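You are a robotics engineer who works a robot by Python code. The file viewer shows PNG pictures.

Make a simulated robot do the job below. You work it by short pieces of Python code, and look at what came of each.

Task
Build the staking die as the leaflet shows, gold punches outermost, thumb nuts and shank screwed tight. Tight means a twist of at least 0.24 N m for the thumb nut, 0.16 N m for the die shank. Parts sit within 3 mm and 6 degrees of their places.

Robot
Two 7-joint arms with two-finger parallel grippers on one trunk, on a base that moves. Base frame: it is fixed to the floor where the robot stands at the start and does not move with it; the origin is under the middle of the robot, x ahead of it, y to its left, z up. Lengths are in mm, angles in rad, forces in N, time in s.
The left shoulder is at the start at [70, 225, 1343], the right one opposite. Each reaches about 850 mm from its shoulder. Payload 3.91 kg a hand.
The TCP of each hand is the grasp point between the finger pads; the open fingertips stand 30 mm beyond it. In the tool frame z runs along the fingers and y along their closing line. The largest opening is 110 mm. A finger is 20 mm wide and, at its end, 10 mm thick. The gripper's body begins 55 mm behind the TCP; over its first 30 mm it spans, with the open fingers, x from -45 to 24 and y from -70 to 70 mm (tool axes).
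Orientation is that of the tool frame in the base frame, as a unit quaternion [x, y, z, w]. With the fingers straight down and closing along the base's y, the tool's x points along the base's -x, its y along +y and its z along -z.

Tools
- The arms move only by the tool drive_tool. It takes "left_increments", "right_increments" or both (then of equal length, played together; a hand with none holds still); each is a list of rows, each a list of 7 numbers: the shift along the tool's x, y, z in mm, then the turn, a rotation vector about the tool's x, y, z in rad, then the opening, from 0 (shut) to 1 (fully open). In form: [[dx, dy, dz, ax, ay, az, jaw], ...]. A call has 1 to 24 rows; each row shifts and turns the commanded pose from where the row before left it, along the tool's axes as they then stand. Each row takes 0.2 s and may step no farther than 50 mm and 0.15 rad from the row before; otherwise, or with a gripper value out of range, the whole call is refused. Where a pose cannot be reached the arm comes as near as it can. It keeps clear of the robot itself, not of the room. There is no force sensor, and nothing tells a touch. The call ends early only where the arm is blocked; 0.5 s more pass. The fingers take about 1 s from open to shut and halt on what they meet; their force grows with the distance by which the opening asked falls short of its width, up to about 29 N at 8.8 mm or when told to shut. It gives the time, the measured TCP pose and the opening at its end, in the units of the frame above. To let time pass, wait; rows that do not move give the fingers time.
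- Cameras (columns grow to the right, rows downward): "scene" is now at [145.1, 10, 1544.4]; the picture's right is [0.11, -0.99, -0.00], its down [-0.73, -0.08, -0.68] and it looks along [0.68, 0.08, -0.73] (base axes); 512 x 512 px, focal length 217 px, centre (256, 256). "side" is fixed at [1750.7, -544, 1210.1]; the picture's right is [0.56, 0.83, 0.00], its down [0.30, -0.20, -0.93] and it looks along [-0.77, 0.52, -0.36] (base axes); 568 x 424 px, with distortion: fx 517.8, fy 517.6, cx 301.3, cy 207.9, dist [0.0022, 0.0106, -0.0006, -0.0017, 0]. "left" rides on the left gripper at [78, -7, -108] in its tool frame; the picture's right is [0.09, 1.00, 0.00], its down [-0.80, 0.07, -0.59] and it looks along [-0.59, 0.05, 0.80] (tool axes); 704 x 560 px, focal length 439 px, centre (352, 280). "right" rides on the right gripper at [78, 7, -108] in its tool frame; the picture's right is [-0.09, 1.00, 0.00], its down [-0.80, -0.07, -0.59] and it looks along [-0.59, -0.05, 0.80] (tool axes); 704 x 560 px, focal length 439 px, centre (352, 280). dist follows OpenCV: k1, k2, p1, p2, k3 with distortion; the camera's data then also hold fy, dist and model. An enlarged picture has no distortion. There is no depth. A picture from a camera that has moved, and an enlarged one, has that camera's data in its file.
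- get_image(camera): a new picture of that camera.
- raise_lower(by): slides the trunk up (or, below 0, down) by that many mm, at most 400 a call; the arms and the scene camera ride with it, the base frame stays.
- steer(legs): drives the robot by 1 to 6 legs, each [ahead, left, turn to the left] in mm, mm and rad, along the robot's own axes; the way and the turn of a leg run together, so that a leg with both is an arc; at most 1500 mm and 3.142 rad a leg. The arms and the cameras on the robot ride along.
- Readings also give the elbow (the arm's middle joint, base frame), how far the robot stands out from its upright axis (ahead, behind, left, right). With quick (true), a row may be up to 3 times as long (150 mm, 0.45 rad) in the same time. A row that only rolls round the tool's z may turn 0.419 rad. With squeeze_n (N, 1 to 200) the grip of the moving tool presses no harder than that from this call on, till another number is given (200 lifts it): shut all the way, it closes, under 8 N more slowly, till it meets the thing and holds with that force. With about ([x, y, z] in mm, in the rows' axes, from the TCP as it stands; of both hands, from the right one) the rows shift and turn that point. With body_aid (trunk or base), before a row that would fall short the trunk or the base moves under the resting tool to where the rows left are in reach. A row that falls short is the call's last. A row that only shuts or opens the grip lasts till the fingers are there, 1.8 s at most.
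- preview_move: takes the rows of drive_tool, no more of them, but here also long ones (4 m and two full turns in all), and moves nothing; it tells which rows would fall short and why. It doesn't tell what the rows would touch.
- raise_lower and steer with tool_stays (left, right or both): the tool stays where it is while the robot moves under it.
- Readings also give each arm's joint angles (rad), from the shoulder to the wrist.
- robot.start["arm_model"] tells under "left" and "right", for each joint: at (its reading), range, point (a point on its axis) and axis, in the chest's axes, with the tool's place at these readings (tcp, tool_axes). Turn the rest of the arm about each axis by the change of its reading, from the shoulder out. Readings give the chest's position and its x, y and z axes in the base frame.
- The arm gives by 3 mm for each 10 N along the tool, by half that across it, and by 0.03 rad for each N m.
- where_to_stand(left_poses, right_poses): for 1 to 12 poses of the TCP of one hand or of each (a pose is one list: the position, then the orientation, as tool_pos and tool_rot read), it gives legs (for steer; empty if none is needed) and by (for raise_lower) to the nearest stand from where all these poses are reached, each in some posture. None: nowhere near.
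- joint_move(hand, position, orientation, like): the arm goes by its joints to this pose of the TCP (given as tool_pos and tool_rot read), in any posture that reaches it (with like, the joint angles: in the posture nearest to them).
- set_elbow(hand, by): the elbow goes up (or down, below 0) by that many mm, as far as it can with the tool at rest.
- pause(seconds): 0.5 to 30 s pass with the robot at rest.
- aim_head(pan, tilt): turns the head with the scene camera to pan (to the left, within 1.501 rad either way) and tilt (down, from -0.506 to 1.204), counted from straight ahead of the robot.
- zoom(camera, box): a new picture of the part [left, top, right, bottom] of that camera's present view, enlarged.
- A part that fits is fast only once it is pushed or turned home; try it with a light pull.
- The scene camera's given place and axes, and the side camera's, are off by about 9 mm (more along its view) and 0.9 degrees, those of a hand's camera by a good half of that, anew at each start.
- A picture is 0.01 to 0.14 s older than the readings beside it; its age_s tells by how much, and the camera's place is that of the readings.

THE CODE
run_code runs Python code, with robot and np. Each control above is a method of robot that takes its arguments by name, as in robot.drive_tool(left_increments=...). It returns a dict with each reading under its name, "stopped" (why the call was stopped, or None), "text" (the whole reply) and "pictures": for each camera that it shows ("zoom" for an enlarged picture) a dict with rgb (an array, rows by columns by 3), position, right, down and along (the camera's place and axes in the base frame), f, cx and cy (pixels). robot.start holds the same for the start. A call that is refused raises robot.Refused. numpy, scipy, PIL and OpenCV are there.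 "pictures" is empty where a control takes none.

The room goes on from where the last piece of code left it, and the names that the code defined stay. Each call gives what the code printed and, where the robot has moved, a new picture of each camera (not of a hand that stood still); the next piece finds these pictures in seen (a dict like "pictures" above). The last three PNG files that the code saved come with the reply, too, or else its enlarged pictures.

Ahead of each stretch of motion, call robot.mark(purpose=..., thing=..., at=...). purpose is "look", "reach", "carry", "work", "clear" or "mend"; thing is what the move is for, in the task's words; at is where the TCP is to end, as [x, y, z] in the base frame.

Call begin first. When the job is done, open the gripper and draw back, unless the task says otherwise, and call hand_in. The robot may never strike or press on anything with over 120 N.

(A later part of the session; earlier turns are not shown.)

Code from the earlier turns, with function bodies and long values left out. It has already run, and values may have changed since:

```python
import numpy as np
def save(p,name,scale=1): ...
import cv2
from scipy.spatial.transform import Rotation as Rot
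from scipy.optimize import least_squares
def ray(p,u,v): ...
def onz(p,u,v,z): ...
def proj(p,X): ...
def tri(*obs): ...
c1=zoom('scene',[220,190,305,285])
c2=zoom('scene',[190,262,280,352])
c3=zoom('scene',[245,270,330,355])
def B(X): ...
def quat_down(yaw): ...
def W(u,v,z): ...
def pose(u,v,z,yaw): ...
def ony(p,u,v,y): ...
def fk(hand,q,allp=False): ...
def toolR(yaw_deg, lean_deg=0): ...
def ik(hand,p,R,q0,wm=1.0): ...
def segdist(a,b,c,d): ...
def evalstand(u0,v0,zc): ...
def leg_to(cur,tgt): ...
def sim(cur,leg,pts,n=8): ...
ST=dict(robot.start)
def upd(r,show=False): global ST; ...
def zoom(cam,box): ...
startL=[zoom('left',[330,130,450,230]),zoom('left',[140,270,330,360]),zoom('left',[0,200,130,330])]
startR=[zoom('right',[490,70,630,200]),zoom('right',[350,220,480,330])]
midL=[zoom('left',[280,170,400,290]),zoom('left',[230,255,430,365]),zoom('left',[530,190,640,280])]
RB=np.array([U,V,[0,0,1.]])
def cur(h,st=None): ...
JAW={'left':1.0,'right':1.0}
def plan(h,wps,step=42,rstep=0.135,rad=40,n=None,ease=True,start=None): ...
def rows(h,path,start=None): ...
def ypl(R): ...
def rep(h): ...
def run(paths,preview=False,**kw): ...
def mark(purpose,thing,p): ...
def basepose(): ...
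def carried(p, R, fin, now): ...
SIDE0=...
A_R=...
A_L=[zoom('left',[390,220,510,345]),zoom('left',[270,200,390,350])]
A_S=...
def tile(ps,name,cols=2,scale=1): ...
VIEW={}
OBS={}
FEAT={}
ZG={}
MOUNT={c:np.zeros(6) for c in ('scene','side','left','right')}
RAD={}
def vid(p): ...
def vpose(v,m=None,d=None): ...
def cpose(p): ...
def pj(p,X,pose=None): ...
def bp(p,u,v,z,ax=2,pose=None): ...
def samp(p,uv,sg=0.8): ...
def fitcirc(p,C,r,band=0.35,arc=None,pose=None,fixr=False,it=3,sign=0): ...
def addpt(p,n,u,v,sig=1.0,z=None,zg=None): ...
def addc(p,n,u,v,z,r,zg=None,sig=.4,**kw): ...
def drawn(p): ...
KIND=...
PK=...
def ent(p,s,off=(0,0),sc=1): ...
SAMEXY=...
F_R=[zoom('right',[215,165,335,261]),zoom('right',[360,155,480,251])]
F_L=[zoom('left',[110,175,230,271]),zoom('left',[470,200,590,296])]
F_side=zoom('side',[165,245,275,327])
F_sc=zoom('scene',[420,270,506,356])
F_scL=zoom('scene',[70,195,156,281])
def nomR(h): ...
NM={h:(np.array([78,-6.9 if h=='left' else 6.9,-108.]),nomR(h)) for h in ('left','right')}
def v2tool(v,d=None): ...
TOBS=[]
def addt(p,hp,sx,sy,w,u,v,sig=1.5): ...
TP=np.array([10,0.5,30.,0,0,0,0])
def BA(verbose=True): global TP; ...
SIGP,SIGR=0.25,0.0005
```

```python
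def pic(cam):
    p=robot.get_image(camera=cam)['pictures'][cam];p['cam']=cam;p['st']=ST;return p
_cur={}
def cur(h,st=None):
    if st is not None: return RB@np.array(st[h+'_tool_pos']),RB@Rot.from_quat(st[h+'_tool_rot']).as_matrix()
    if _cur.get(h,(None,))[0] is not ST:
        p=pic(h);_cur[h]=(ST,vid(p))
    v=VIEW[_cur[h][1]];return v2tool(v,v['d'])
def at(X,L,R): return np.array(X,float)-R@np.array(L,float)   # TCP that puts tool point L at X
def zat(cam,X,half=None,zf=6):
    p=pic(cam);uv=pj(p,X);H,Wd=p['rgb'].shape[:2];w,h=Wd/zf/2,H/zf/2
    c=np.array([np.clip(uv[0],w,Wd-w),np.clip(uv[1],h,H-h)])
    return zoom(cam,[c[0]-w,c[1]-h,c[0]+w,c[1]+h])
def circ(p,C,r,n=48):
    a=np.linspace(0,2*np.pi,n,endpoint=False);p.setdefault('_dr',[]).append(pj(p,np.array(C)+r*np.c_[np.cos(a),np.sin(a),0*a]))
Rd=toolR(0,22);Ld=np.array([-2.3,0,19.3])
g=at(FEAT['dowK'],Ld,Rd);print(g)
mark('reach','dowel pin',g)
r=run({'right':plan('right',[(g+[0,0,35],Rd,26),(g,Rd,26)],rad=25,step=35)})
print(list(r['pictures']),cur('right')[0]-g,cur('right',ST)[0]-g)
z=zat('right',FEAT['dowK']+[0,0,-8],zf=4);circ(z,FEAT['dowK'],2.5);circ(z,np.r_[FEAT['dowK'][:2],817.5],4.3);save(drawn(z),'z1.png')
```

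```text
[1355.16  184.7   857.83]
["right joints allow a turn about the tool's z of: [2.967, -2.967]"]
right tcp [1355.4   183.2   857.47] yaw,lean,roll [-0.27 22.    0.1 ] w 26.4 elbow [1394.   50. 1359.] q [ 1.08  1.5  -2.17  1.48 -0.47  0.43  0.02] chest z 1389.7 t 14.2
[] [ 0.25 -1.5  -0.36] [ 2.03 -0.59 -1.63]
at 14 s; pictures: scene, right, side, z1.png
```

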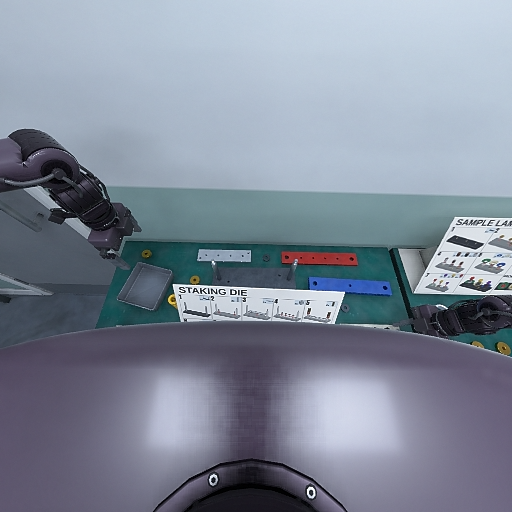

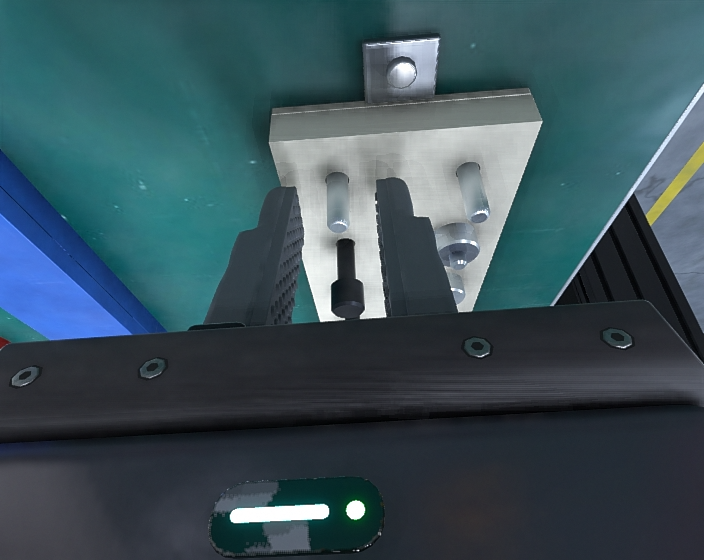

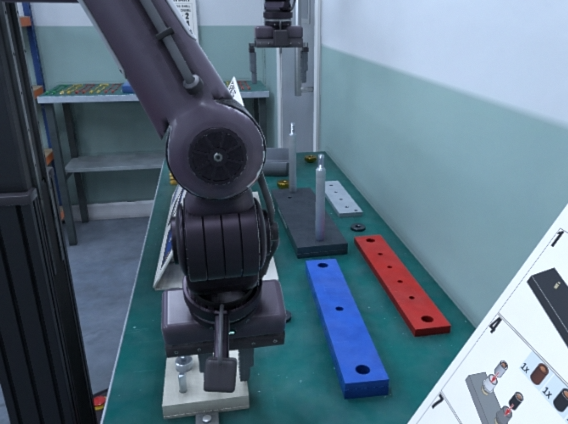

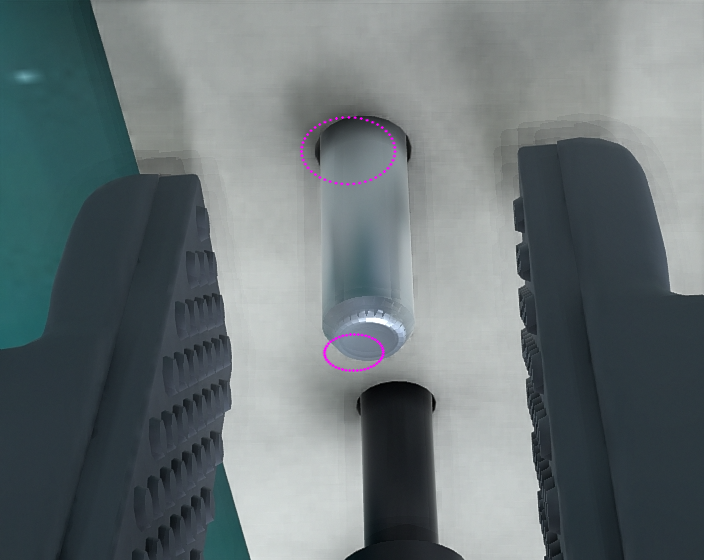

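```python
import time
def mosaic(cam,zf=4,ny=3):
    w,h=704//zf,560//zf;ims=[];p0=None
    for j in range(ny):
        row=[]
        for i in range(zf):
            p=zoom(cam,[i*w,j*h,(i+1)*w,(j+1)*h]);row.append(p['rgb'])
            if p0 is None: p0=p
            assert abs(p['cx']-(p0['cx']-i*704))<.3 and abs(p['cy']-(p0['cy']-j*560))<.3 and abs(p['f']-p0['f'])<.2,(p['cx'],p['cy'],p['f'],p0['cx'],p0['cy'],p0['f'])
        ims.append(np.hstack(row))
    m=dict(p0);m['rgb']=np.vstack(ims);m['zf']=zf;return m
def rect(n): return [FEAT[n+s] for s in ('_Af','_Bf','_Bb','_Ab')]
def rect2(n,c):
    return [2*c-FEAT[n+'_Bb'],FEAT[n+'_Bf'],FEAT[n+'_Bb'],2*c-FEAT[n+'_Bf']]
MODEL={}
def build_model():
    MODEL['rack']=dict(poly=rect('rackT'),circ=[])
    MODEL['base']=dict(poly=rect('baseT'),circ=[(FEAT['holeA'],4.35),(FEAT['holeB'],4.35)])
    MODEL['die']=dict(poly=rect('dieT'),circ=[(FEAT['die_'+k],4.2) for k in ('d1','h1','h2','h3','h4','d2')])
    MODEL['red']=dict(poly=rect2('redT',(FEAT['red_H1']+FEAT['red_H2'])/2),circ=[(FEAT['red_'+k],4.2) for k in ('h1','h2','h3','h4')]+[(FEAT['red_H1'],8.4),(FEAT['red_H2'],8.4)])
    MODEL['blue']=dict(poly=rect2('blueT',(FEAT['blue_H1']+FEAT['blue_H2'])/2),circ=[(FEAT['blue_h'],5.4),(FEAT['blue_H1'],8.45),(FEAT['blue_H2'],8.45)])
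build_model()
def model_pts(ms,ds=3.0):
    X=[];T=[];L=[]
    for n,m in ms.items():
        P=m.get('poly',[])
        for i in range(len(P)):
            if i in m.get('skip',()): continue
            a,b=np.array(P[i]),np.array(P[(i+1)%len(P)]);l=np.linalg.norm(b-a)
            for t in np.arange(2,l-2,ds): X.append(a+(b-a)*t/l);T.append((b-a)/l);L.append(f'{n}.e{i}')
        for i,(C,r) in enumerate(m.get('circ',[])):
            for a in np.linspace(0,2*np.pi,24,endpoint=False): X.append(C+r*np.array([np.cos(a),np.sin(a),0]));T.append([-np.sin(a),np.cos(a),0]);L.append(f'{n}.c{i}')
        for i,(a,b) in enumerate(m.get('seg',[])):
            l=np.linalg.norm(b-a)
            for t in np.arange(1,l-1,ds): X.append(a+(b-a)*t/l);T.append((b-a)/l);L.append(f'{n}.s{i}')
    return np.array(X),np.array(T),np.array(L)
def cyl(C,r,z0,z1):
    a=np.linspace(0,2*np.pi,16,endpoint=False);return np.array([[C[0]+r*np.cos(t),C[1]+r*np.sin(t),z] for z in (z0,z1) for t in a])
def box(x,y,z): return np.array([[a,b,c] for a in x for b in y for c in z],float)
HELD={'left':[],'right':[]}   # convex point sets in the tool frame
def occluders():
    o=[cyl(FEAT[n],9,821,976) for n in ('postA','postB')]
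    o+=[cyl(FEAT['pun%d'%i],7.5,818,856) for i in range(1,5) if 'pun%d'%i not in GONE]
    return o+list(EXTRA.values())
GONE=set();EXTRA={}
def gmask(p,grip=True):
    M=np.ones(p['rgb'].shape[:2],np.uint8);h=p['cam'];o,R=cpose(p);sets=occluders()
    if h in ('left','right') and grip:
        v=VIEW[vid(p)];t,Rt=v2tool(v,v['d']);w=p['st'][h+'_gripper_width']/2
        sets=sets+[t+S@Rt.T for S in [box((-11,11),(w-1,w+11),(0,31)),box((-11,11),(-w+1,-w-11),(0,31)),box((-13,13),(w-1,w+17),(-60,12)),box((-13,13),(-w+1,-w-17),(-60,12)),box((-30,26),(-75,75),(-85,-53))]+HELD[h]]
    for S in sets:
        S=S[((S-o)@R[:,2])>10]
        if len(S)>2: cv2.fillConvexPoly(M,cv2.convexHull(np.clip(pj(p,S),-2e4,2e4).astype(np.int32)),0)
    return M
def edges(p,X,T,band,pose,M,thr=2.0):
    uv=pj(p,X,pose);t=pj(p,X+T*.1,pose)-uv;t/=np.linalg.norm(t,axis=1)[:,None];n=np.c_[-t[:,1],t[:,0]]
    dep=(X-pose[0])@pose[1][:,2];H,Wd=M.shape
    ok=(dep>20)&(uv[:,0]>6)&(uv[:,0]<Wd-6)&(uv[:,1]>6)&(uv[:,1]<H-6);ok[ok]=M[uv[ok,1].astype(int),uv[ok,0].astype(int)]>0
    i=np.where(ok)[0]
    if len(i)==0: return i,None,None,None
    b=np.maximum(band*p['f']/dep[i],2.5);s=np.linspace(-1,1,81)[None,:]*b[:,None]
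    I=sum(samp(p,uv[i,None,:]+s[...,None]*n[i,None,:]+k*t[i,None,:]) for k in (-2,0,2))/3
    g=np.linalg.norm(np.gradient(I,axis=1),axis=2)/(b[:,None]/40);j=np.clip(g.argmax(1),2,78);jj=j[:,None]+np.arange(-2,3);w=np.take_along_axis(g,jj,1)**2+1e-9
    d=(np.take_along_axis(s,jj,1)*w).sum(1)/w.sum(1);good=(g.max(1)>thr)&(j>2)&(j<78)
    return i[good],(uv[i]+d[:,None]*n[i])[good],n[i][good],dep[i][good]
def locate(p,names=None,bands=(2.5,1.2,.6,.4),sp=0.8,sr=0.002,verbose=True,maxd=420):
    v=VIEW[vid(p)];X,T,L=model_pts({n:MODEL[n] for n in (names or MODEL)});sv=np.array([sp]*3+[sr]*3)
    k=np.linalg.norm(X-v['p'],axis=1)<maxd;X,T,L=X[k],T[k],L[k]
    for band in bands:
        M=gmask(p);i,E,n,dep=edges(p,X,T,band,vpose(v),M);cnt={l:(L[i]==l).sum() for l in set(L[i])};wt=np.array([min(1,np.sqrt(4/cnt[l])) for l in L[i]])
        sg=np.sqrt(0.5**2+(0.1*p['f']/dep)**2);c=max(band/2.5,.15)*p['f']/dep
        def res(d): return ((pj(p,X[i],vpose(v,d=d))-E)*n).sum(1)
        def f(y):
            e=res(y*sv);return np.r_[wt*e/sg/np.sqrt(1+(e/c)**2),y]
        s=least_squares(f,v['d']/sv);v['d']=s.x*sv
    e=res(v['d'])*dep/p['f'];sd=np.sqrt(np.diag(np.linalg.inv(s.jac.T@s.jac)))*sv
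    p['_dr']=[pj(p,X[i])]
    if verbose: print('locate d',v['d'][:3],v['d'][3:]*1000,'sd',sd[:3],{str(l):(int(cnt[l]),round(float(np.median(e[L[i]==l])),2)) for l in sorted(cnt) if cnt[l]>3})
    return p
def crop(p,X,w=700,h=560,draw=True):
    uv=pj(p,X);im=drawn(p) if draw else p['rgb'];x=int(np.clip(uv[0]-w/2,0,im.shape[1]-w));y=int(np.clip(uv[1]-h/2,0,im.shape[0]-h));return im[y:y+h,x:x+w]
t0=time.time();m1=mosaic('right');print(time.time()-t0)
locate(m1,['rack','blue']);rep('right');print(time.time()-t0)
circ(m1,FEAT['dowK'],2.5);circ(m1,np.r_[FEAT['dowK'][:2],817.5],4.3);circ(m1,FEAT['dowF'],2.5);circ(m1,np.r_[FEAT['dowF'][:2],817.5],4.3)
save(drawn(m1)[200:1400,900:2300],'z1.png')
```

```text
11.866085052490234
locate d [-0.56  0.82  0.24] [ 3.25  0.78 -0.  ] sd [0.16 0.18 0.28] {'blue.e0': (28, -0.24), 'blue.e2': (5, -0.01), 'rack.e0': (36, -0.03), 'rack.e1': (29, -0.01), 'rack.e2': (14, -0.09)}
right tcp [1354.84  184.02  857.72] yaw,lean,roll [-0.27 22.05 -0.09] w 26.4 elbow [1394.   50. 1359.] q [ 1.08  1.5  -2.17  1.48 -0.47  0.43  0.02] chest z 1389.7 t 14.2
12.484832048416138
at 14 s; pictures: z1.png
```

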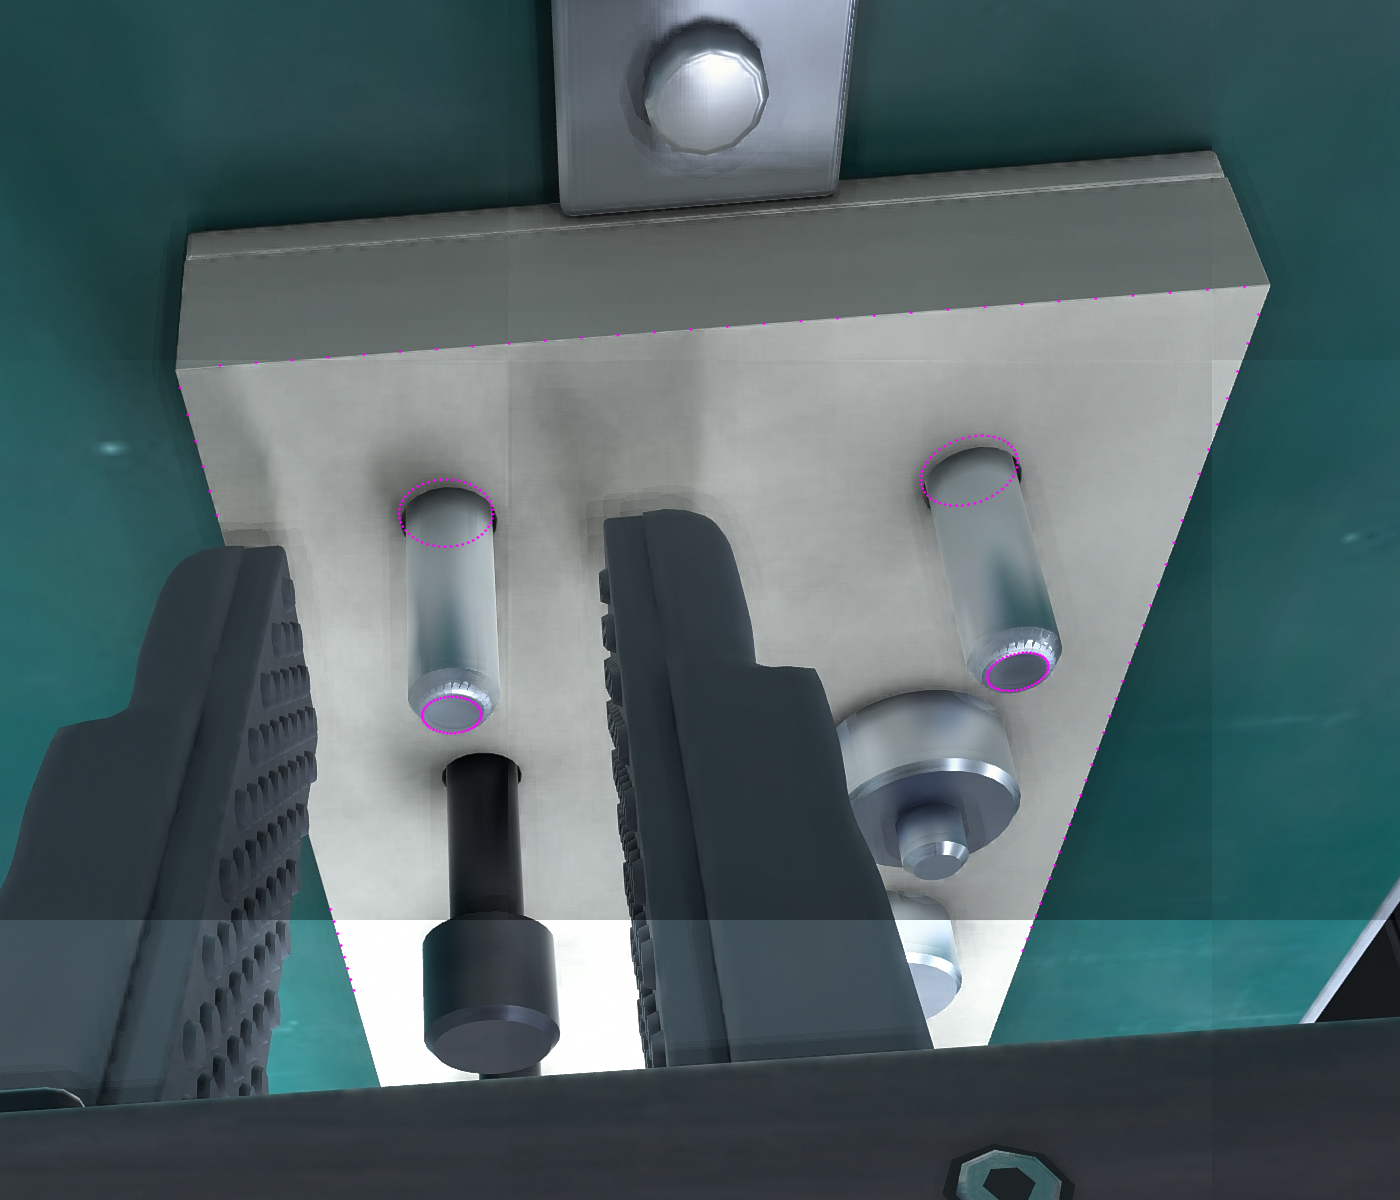

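```python
def grip(h,mm,**kw):
    r=upd(robot.drive_tool(**{h+'_increments':[[0,0,0,0,0,0,mm/110]]},**kw));JAW[h]=mm/110;print(h,'width',ST[h+'_gripper_width'],'t',ST['clock']);return r
grip('right',0)
m2=mosaic('right',2,2);locate(m2,['rack','blue']);rep('right')
z=zat('right',FEAT['dowK']+[0,0,-12],zf=6);circ(z,FEAT['dowK'],2.5);C,rr,e=fitcirc(z,np.r_[FEAT['dowK'][:2]+[-.8,0],817.5],4.3,arc=(-110,110),band=.2);print(C,rr,e);save(drawn(z),'z1.png',1.5)
```

```text
right width 6.8 t 15.1
locate d [-0.45  0.75  0.26] [ 2.78  1.12 -1.01] sd [0.19 0.18 0.3 ] {'blue.e0': (27, -0.23), 'blue.e2': (5, -0.0), 'rack.e0': (36, -0.05), 'rack.e1': (29, -0.0), 'rack.e2': (10, -0.03)}
right tcp [1354.43  183.78  857.96] yaw,lean,roll [-0.33 22.08 -0.01] w 6.8 elbow [1394.   50. 1359.] q [ 1.08  1.5  -2.17  1.48 -0.47  0.43  0.02] chest z 1389.7 t 15.1
[1345.07  184.41  817.5 ] 4.0874254768758345 0.05103066629542613
at 15 s; pictures: scene, right, side, z1.png
```

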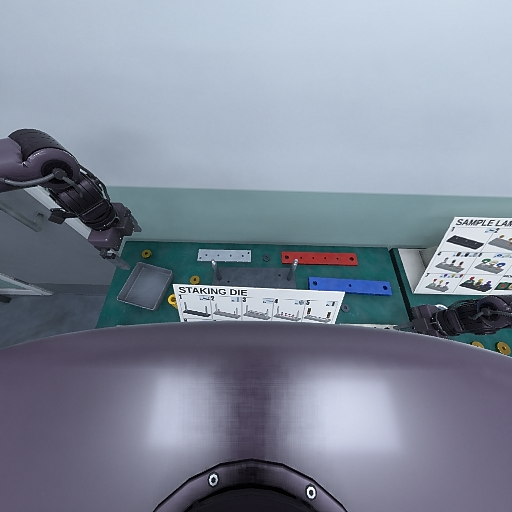

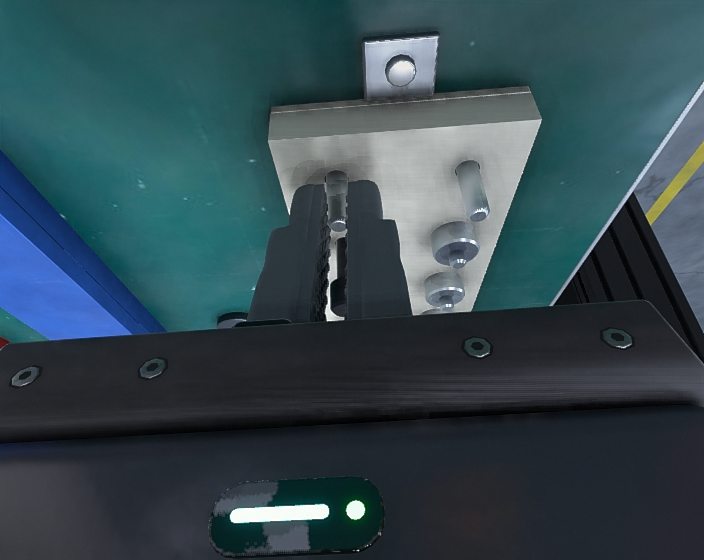

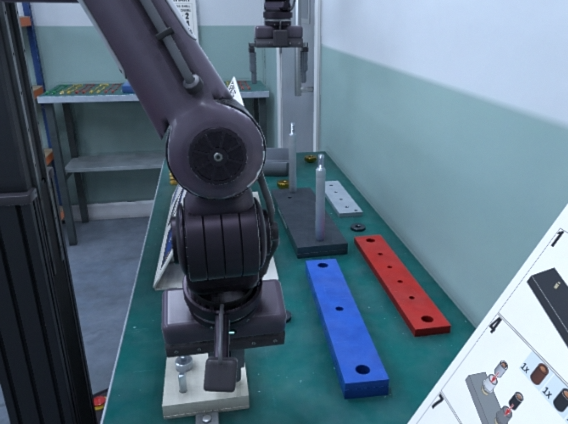

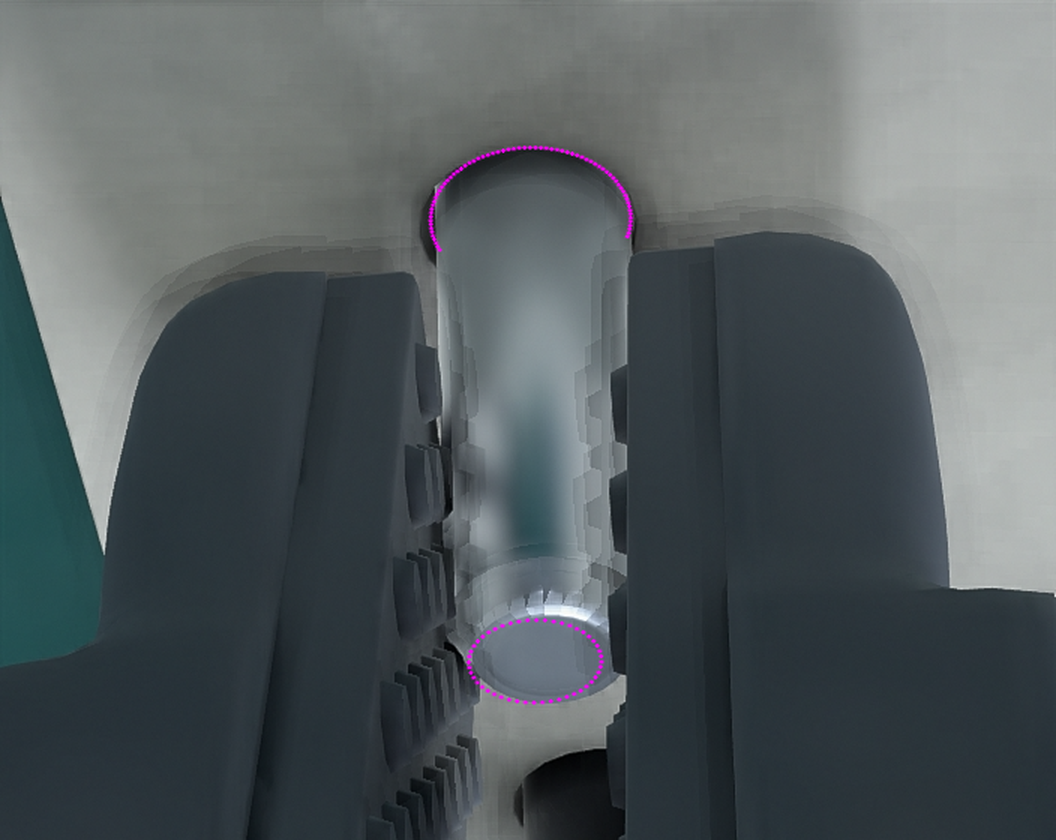

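```python
def totool(p,X):
    v=VIEW[vid(p)];t,R=v2tool(v,v['d']);return (np.asarray(X,float)-t)@R
def fromtool(p,L):
    v=VIEW[vid(p)];t,R=v2tool(v,v['d']);return t+np.asarray(L,float)@R.T
Ltop=totool(m2,[1345.75,184.45,840.8]);Lmid=totool(m2,[1345.1,184.4,817.5]);Lax=(Lmid-Ltop)/np.linalg.norm(Lmid-Ltop);print(Ltop,Lmid,np.degrees(np.arctan2(Lax[0],Lax[2])))
def clear(h):
    q=np.array(ST[h+'_joint angles']);c=np.array(ST['chest position']);A=np.array(ST['chest axes'])
    pts=(c+fk(h,q,True)[2]@A)@RB.T;a,b=FEAT['leafA'],FEAT['leafB']
    print(h,'axis-to-leaflet: upper',round(segdist(pts[2],pts[3],a,b)),'fore',round(segdist(pts[3],pts[4],a,b)),'wrist',round(segdist(pts[4],pts[6],a,b)),'wrist5',pts[4].round())
p,R=cur('right');Rd=toolR(0,23.3)
hov=at(FEAT['holeA']+[0,0,75],Ltop+Lax*38,Rd);print(hov)
P=plan('right',[(p+[0.8,0,45],R),(p+[-20,40,110],None),((1200,350,1040),Rd),((960,358,1062),None),((830,356,1030),None),(hov,None)],rad=[20,60,80,80,50],step=45)
print(len(P));run({'right':P},preview=True)
mark('carry','dowel pin',hov)
run({'right':P});clear('right')
```

```text
[-1.59 -0.62 19.16] [ 6.56 -0.56 41.  ] 20.48573047523944
[792.71 353.51 951.19]
19
19 rows: every row is in reach
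["right joints allow a turn about the tool's z of: [2.618, -4.712]"]
right tcp [792.82 350.57 950.12] yaw,lean,roll [ 0.12 23.09  0.22] w 6.8 elbow [1168.  290. 1277.] q [ 1.19  0.3  -1.76  1.59 -0.87 -0.22  1.14] chest z 1390.9 t 20.1
right axis-to-leaflet: upper 231 fore 170 wrist 96 wrist5 [ 903.  360. 1191.]
at 20 s; pictures: scene, right, side
```

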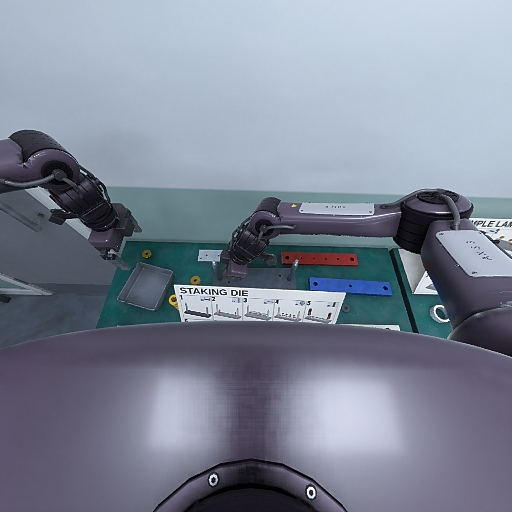

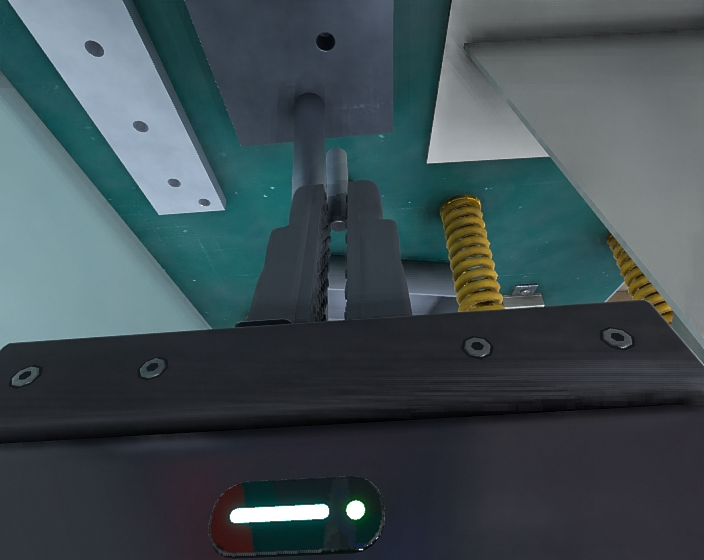

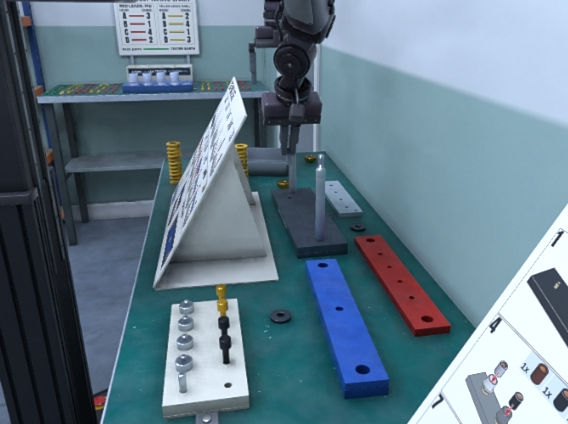

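```python
def rod(a,b,r):
    a,b=np.array(a),np.array(b);d=(b-a)/np.linalg.norm(b-a);e1=np.cross(d,[0,1,0]);e1/=np.linalg.norm(e1);e2=np.cross(d,e1)
    return np.array([c+r*(np.cos(t)*e1+np.sin(t)*e2) for c in (a,b) for t in np.linspace(0,2*np.pi,16,endpoint=False)])
HELD['right']=[rod(Ltop,Ltop+38*Lax,5)]
m3=mosaic('right',2,2);locate(m3,['base','die'],bands=(4,2,1,.5,.4));rep('right')
z=zat('right',fromtool(m3,Ltop+Lax*20),zf=6)
for l,r_ in ((0,2.5),(30,4),(32,4),(34,4),(36,4)):
    z.setdefault('_dr',[]).append(pj(z,fromtool(z,rod(Ltop,Ltop+Lax*(l+1e-3),r_)[16:])))
save(drawn(z),'z1.png',1.5);save(drawn(m3)[:700],'z2.png')
zs=zat('side',fromtool(m3,Ltop+Lax*20),zf=6);zs.setdefault('_dr',[]).append(pj(zs,fromtool(m3,np.array([Ltop+Lax*l for l in (25,30,35,40)]))));save(drawn(zs),'z3.png',2)
```

```text
locate d [ 0.16 -0.06 -0.23] [ 0.93 -0.02 -0.27] sd [0.32 0.36 0.47] {'base.c0': (24, -0.03), 'base.e0': (24, -0.71), 'base.e2': (26, -0.13), 'base.e3': (22, -0.36), 'die.c0': (24, 0.0), 'die.c1': (24, 0.02), 'die.c2': (24, 0.04), 'die.c3': (24, -0.08), 'die.e0': (49, -0.0), 'die.e2': (50, -0.06), 'die.e3': (16, 0.0)}
right tcp [792.97 350.51 949.9 ] yaw,lean,roll [ 0.1  23.09  0.16] w 6.8 elbow [1168.  290. 1277.] q [ 1.19  0.3  -1.76  1.59 -0.87 -0.22  1.14] chest z 1390.9 t 20.1
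at 20 s; pictures: z1.png, z2.png, z3.png
```

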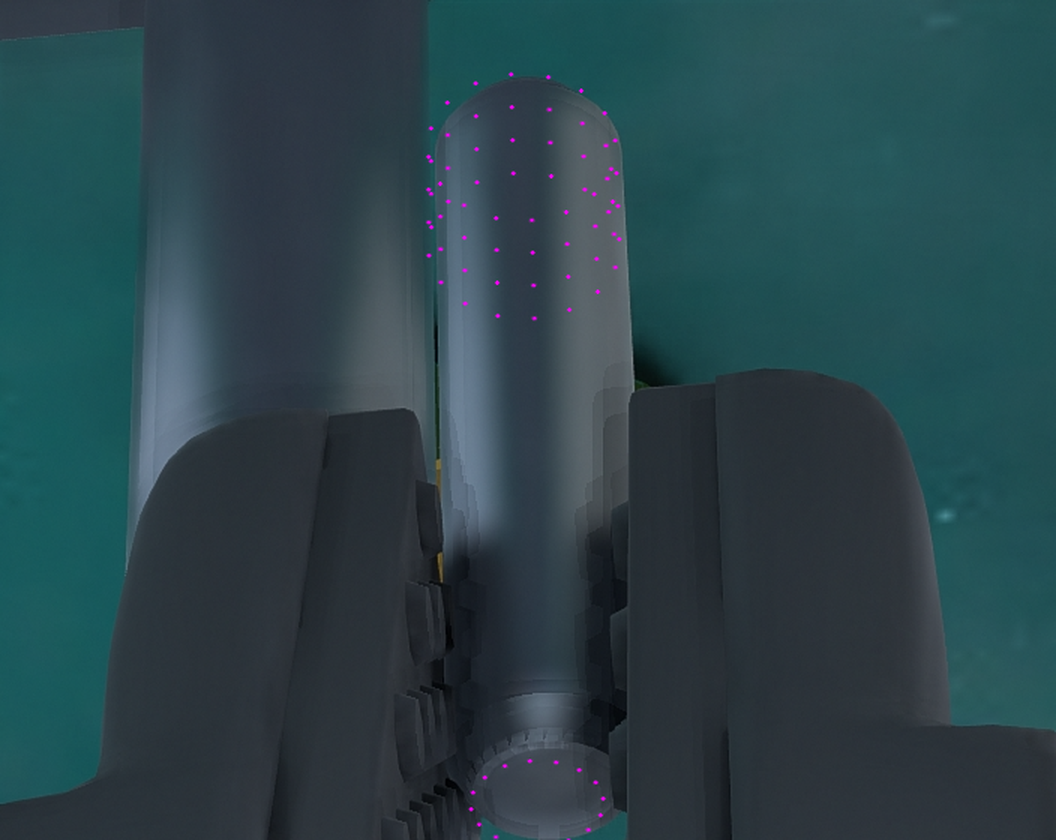

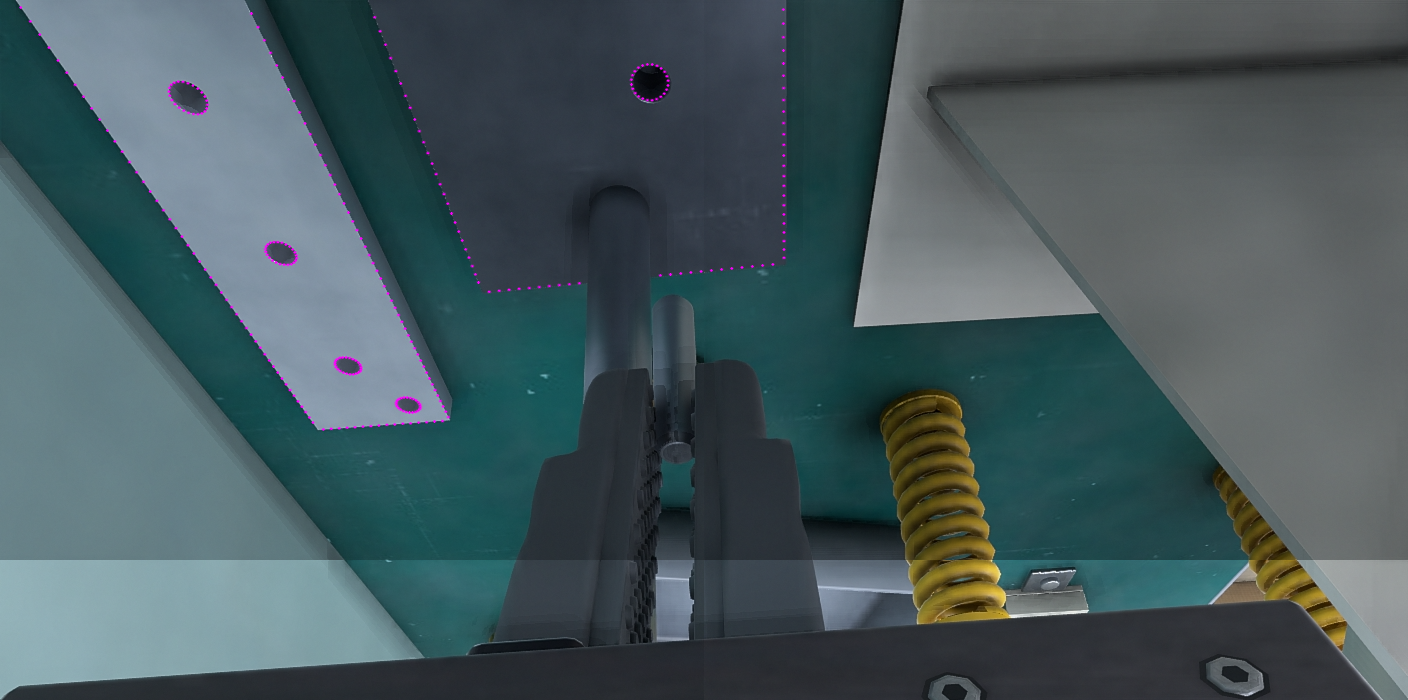

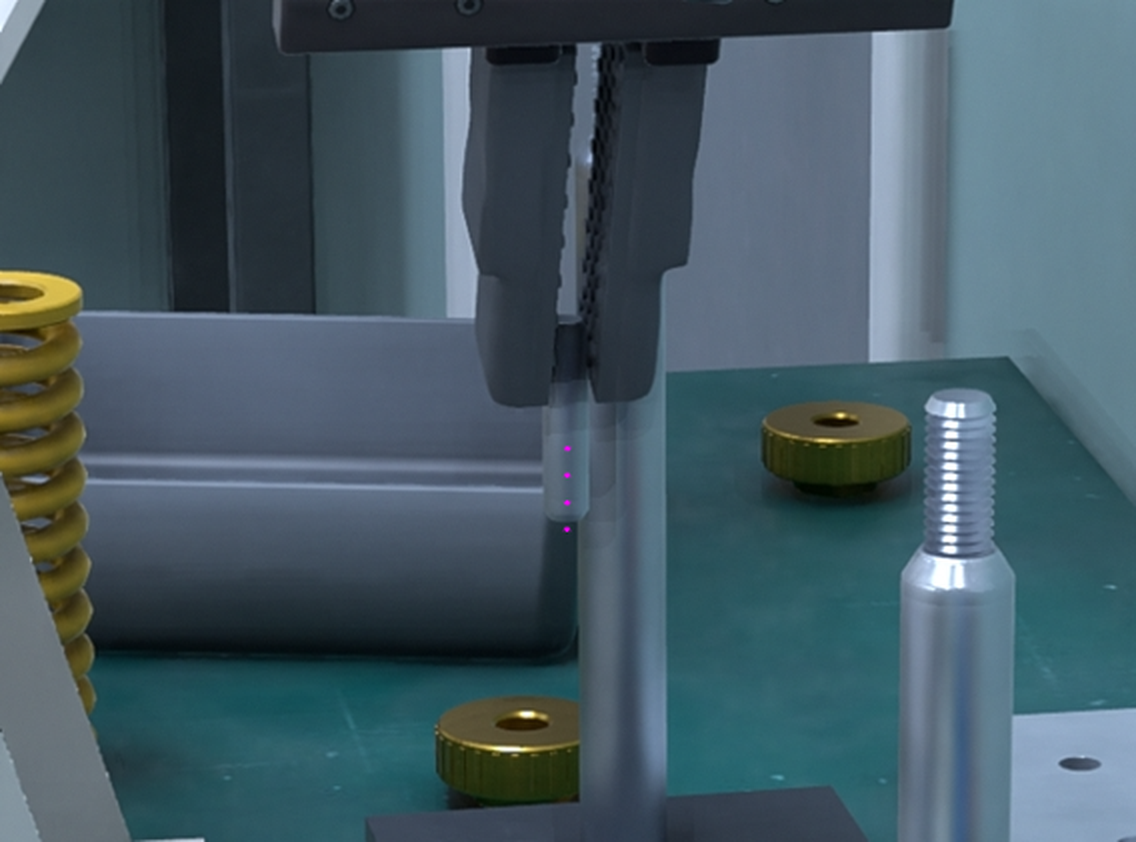

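```python
RC={'right':toolR(0.3,23.2),'left':toolR(180,0)}
def rows(h,path,commit=False):
    p,R=cur(h);E=R.T@RC[h];R=R@E;out=[]
    for q,Q,j in path:
        Q=Q@E;out.append([float(x) for x in np.r_[R.T@(q-p),Rot.from_matrix(R.T@Q).as_rotvec(),j]]);p,R=q,Q
    return out
def run(paths,preview=False,quiet=False,**kw):
    rr={h:rows(h,p) for h,p in paths.items()};n=max(len(v) for v in rr.values())
    for h in rr: rr[h]+= [[0,0,0,0,0,0,rr[h][-1][6]]]*(n-len(rr[h]))
    if preview:
        r=robot.preview_move(**{h+'_increments':v[:24] for h,v in rr.items()});print(n,'rows:',r['text']);return r
    for i in range(0,n,24):
        r=upd(robot.drive_tool(**{h+'_increments':v[i:i+24] for h,v in rr.items()},**kw))
        for h in rr:
            JAW[h]=rr[h][min(i+23,n-1)][6]
            for w in rr[h][i:i+24]: RC[h]=RC[h]@Rot.from_rotvec(w[3:6]).as_matrix()
        extra=[l for l in r['text'].split('\n') if not any(l.startswith(k) for k in ('clock','left_','right_','trunk travel','robot x','stands','chest','head pan','left joints allow','right joints allow'))]
        if extra: print(extra)
        if r['stopped']:
            for h in rr: RC[h]=cur(h)[1]
            break
    if not quiet:
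        for h in paths: rep(h);print('   off target',cur(h)[0]-paths[h][-1][0])
    return r
b=[x.copy() for x in rect('baseT')];b[0]+=[-.35,-.6,0];b[1]+=[.3,-.4,0];b[2]+=[.3,.2,0];b[3]+=[-.35,.1,0];MODEL['base']['poly']=b
Ltop=Ltop+[0,.3,0];Ltip=Ltop+37.6*Lax;Rd=toolR(0,20.5)
hov=at(FEAT['holeA']+[0,0,4],Ltip,Rd);print(hov)
mark('carry','dowel pin',hov-[0,0,16])
run({'right':plan('right',[(hov,Rd)],step=30)});clear('right')
m4=mosaic('right',2,2);locate(m4,['base','die']);rep('right');print('tip-hole',fromtool(m4,Ltip)-FEAT['holeA'])
z=zat('right',fromtool(m4,Ltip),zf=6);print(fitcirc(z,FEAT['holeA'],4.35,arc=(-80,80),fixr=True));z['_dr'].append(pj(z,fromtool(z,rod(Ltop,Ltop+Lax*36,4)[16:])));save(drawn(z),'z1.png',1.5)
zs=zat('side',fromtool(m4,Ltip),zf=6);save(zs,'z2.png',2)
zl=zat('left',fromtool(m4,Ltip),zf=6);save(zl,'z3.png',1.5)
```

```text
[790.01 353.81 880.26]
right tcp [791.77 352.67 879.12] yaw,lean,roll [ 0.35 20.7   0.2 ] w 6.8 elbow [1139.  284. 1251.] q [ 1.1   0.2  -1.85  1.37 -0.77 -0.21  1.04] chest z 1391.2 t 21.2
   off target [ 1.75 -1.14 -1.14]
right axis-to-leaflet: upper 197 fore 130 wrist 105 wrist5 [ 892.  361. 1126.]
locate d [-0.91  0.45  0.92] [ 1.74  2.04 -0.1 ] sd [0.23 0.22 0.2 ] {'base.c0': (12, 0.16), 'base.e0': (36, -0.02), 'base.e2': (38, -0.04), 'base.e3': (4, 0.07), 'die.c0': (24, 0.06), 'die.c1': (24, 0.01), 'die.c2': (24, -0.0), 'die.c3': (24, -0.01), 'die.e0': (61, 0.03), 'die.e2': (41, -0.04), 'die.e3': (16, -0.06)}
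right tcp [790.86 353.11 880.04] yaw,lean,roll [ 0.35 20.82  0.1 ] w 6.8 elbow [1139.  284. 1251.] q [ 1.1   0.2  -1.85  1.37 -0.77 -0.21  1.04] chest z 1391.2 t 21.2
tip-hole [ 0.54 -0.84  3.83]
(array([781.72, 353.89, 821.27]), 4.35, np.float64(0.017894427412984755))
at 21 s; pictures: scene, right, side, z1.png, z2.png, z3.png
```

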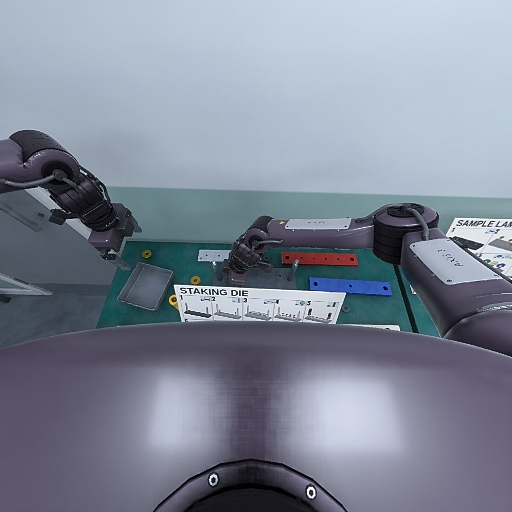

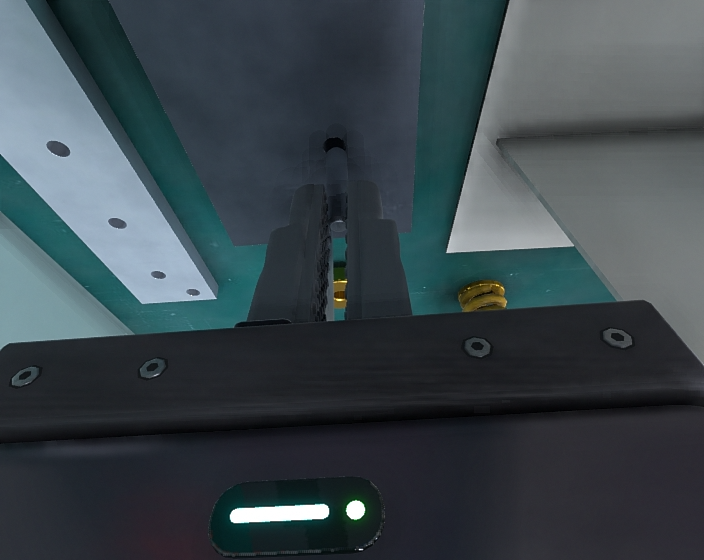

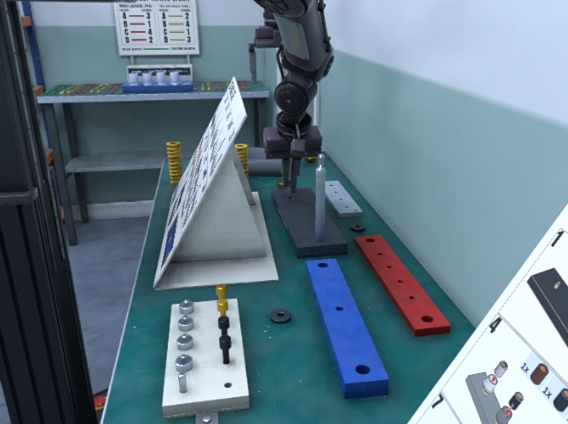

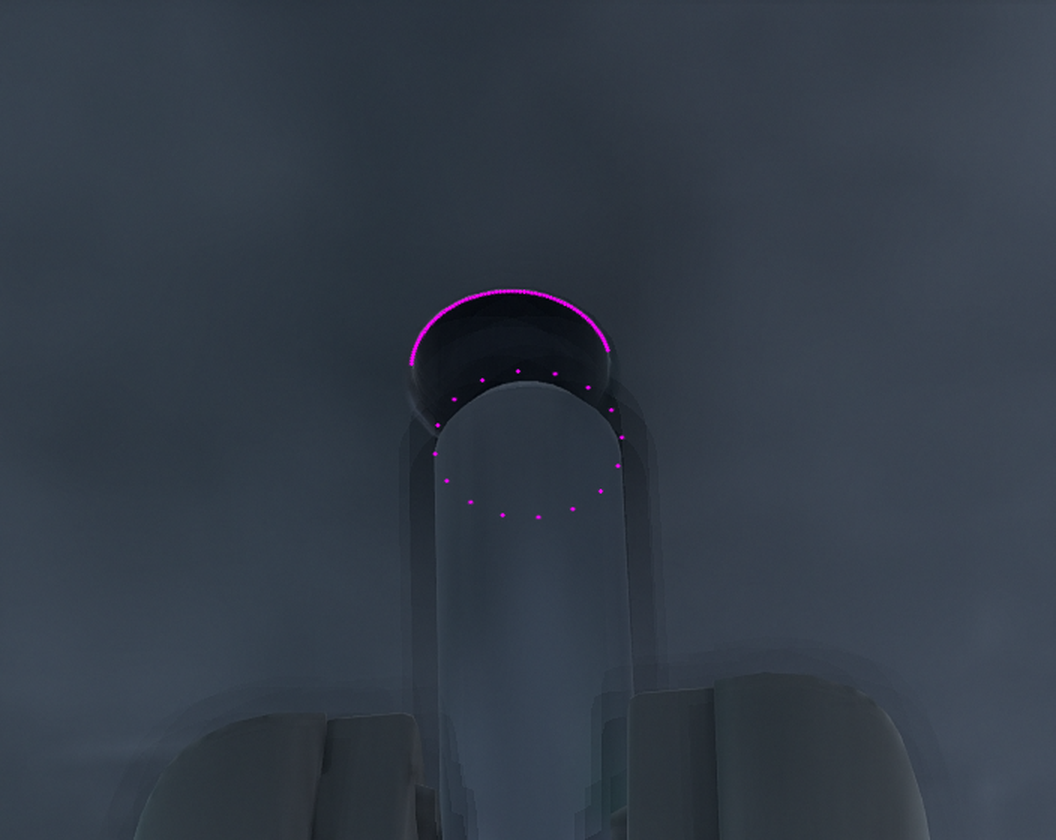

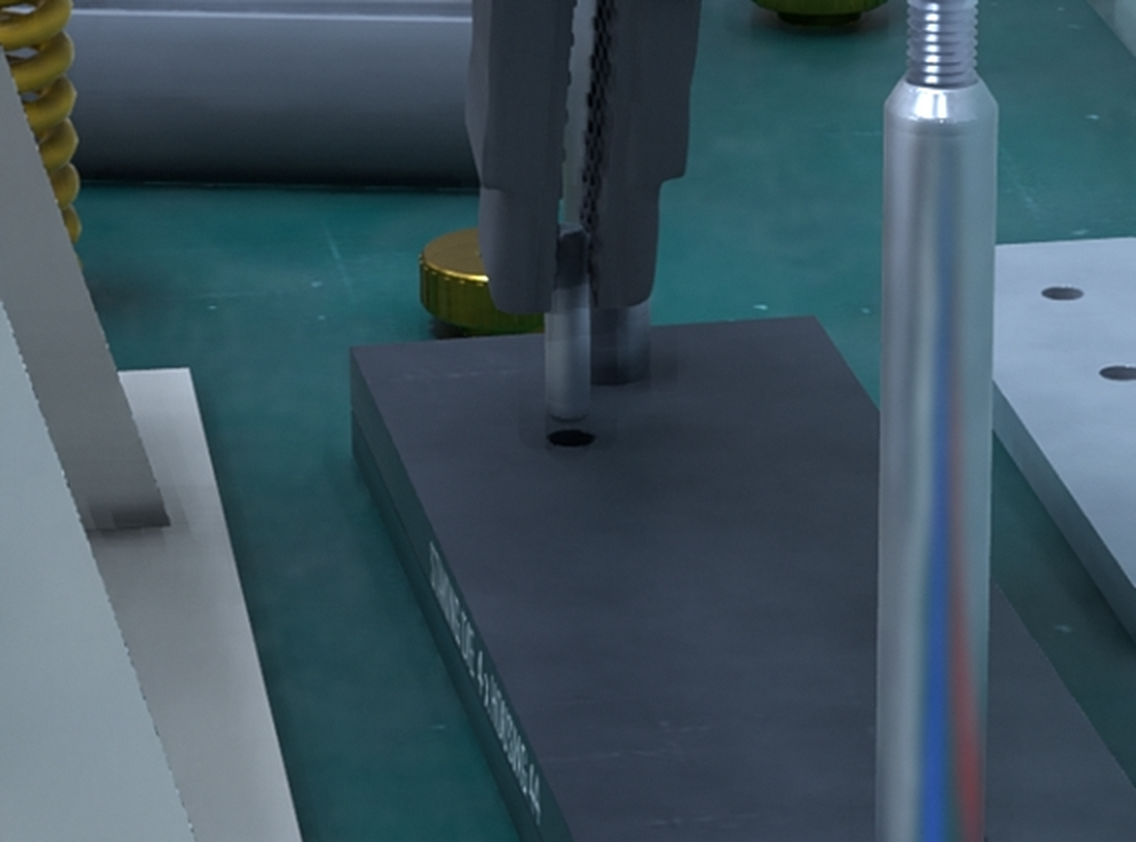

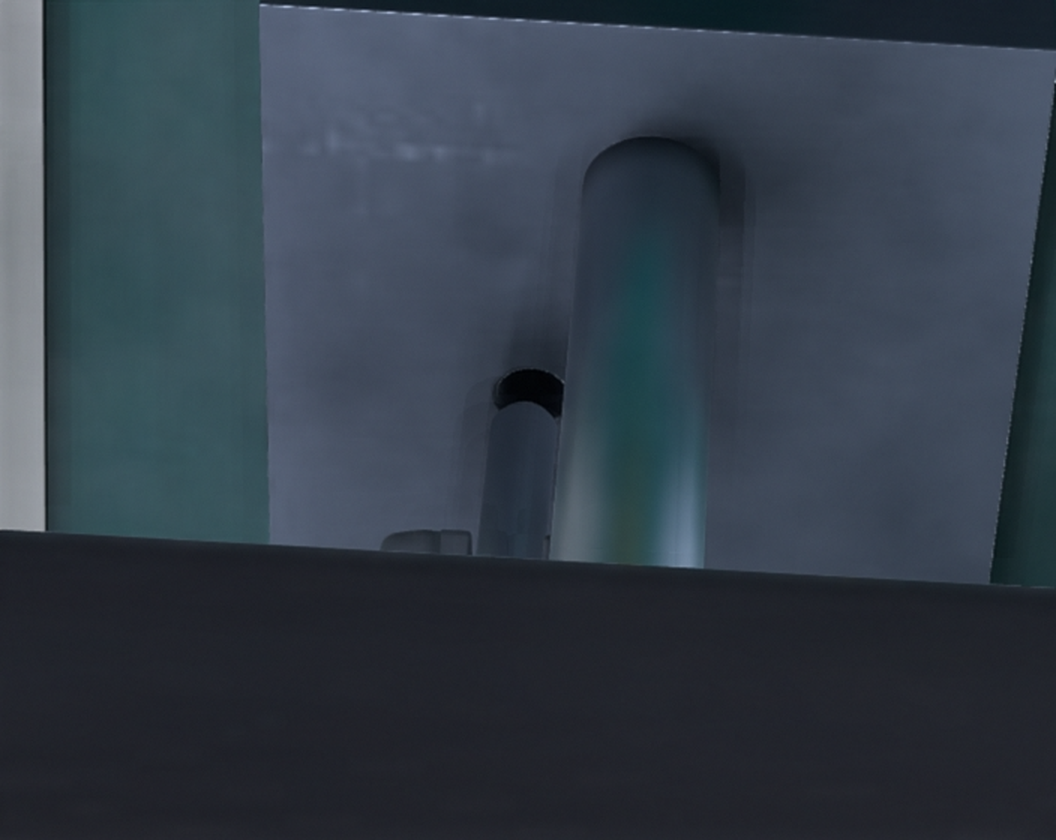

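```python
def rel(h,steps,jaw=None,**kw):
    """steps: cumulative bench-frame offsets from the present pose, one row each"""
    p,R=cur(h);j=JAW[h] if jaw is None else jaw/110
    return run({h:[(p+np.array(s,float),R,j) for s in steps]},**kw)
def look(h,names,zf=2,**kw):
    m=mosaic(h,zf,{2:2,4:3}[zf]);locate(m,names,**kw);t,R=cur(h);print('  located tcp',t,ypl(R));return m
mark('work','dowel pin',cur('right')[0]+[0,.7,-17])
rel('right',[(0.1,0.7,-1.5),(0.1,0.7,-5),(0.1,0.7,-9)])
m5=look('right',['base','die']);print('tip-hole',fromtool(m5,Ltip)-FEAT['holeA'])
z=zat('right',fromtool(m5,Ltop+Lax*20),zf=6);z['_dr']=[pj(z,fromtool(z,rod(Ltop,Ltop+Lax*.01,2.5)[16:]))];save(drawn(z),'z1.png',1.5)
```

```text
right tcp [790.45 353.37 870.45] yaw,lean,roll [ 0.26 20.71  0.22] w 6.8 elbow [1136.  279. 1245.] q [ 1.08  0.19 -1.86  1.34 -0.76 -0.2   1.02] chest z 1391.2 t 22.2
   off target [-0.51 -0.44 -0.59]
locate d [0.12 0.81 0.82] [2.06 0.89 0.28] sd [0.28 0.22 0.22] {'base.e0': (37, -0.0), 'base.e2': (39, -0.03), 'die.c0': (24, 0.05), 'die.c1': (24, 0.02), 'die.c2': (24, 0.02), 'die.c3': (24, -0.01), 'die.e0': (60, 0.04), 'die.e2': (39, -0.05)}
  located tcp [790.57 354.19 871.27] [ 0.27 20.77  0.1 ]
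tip-hole [ 0.3   0.24 -4.95]
at 22 s; pictures: scene, right, side, z1.png
```

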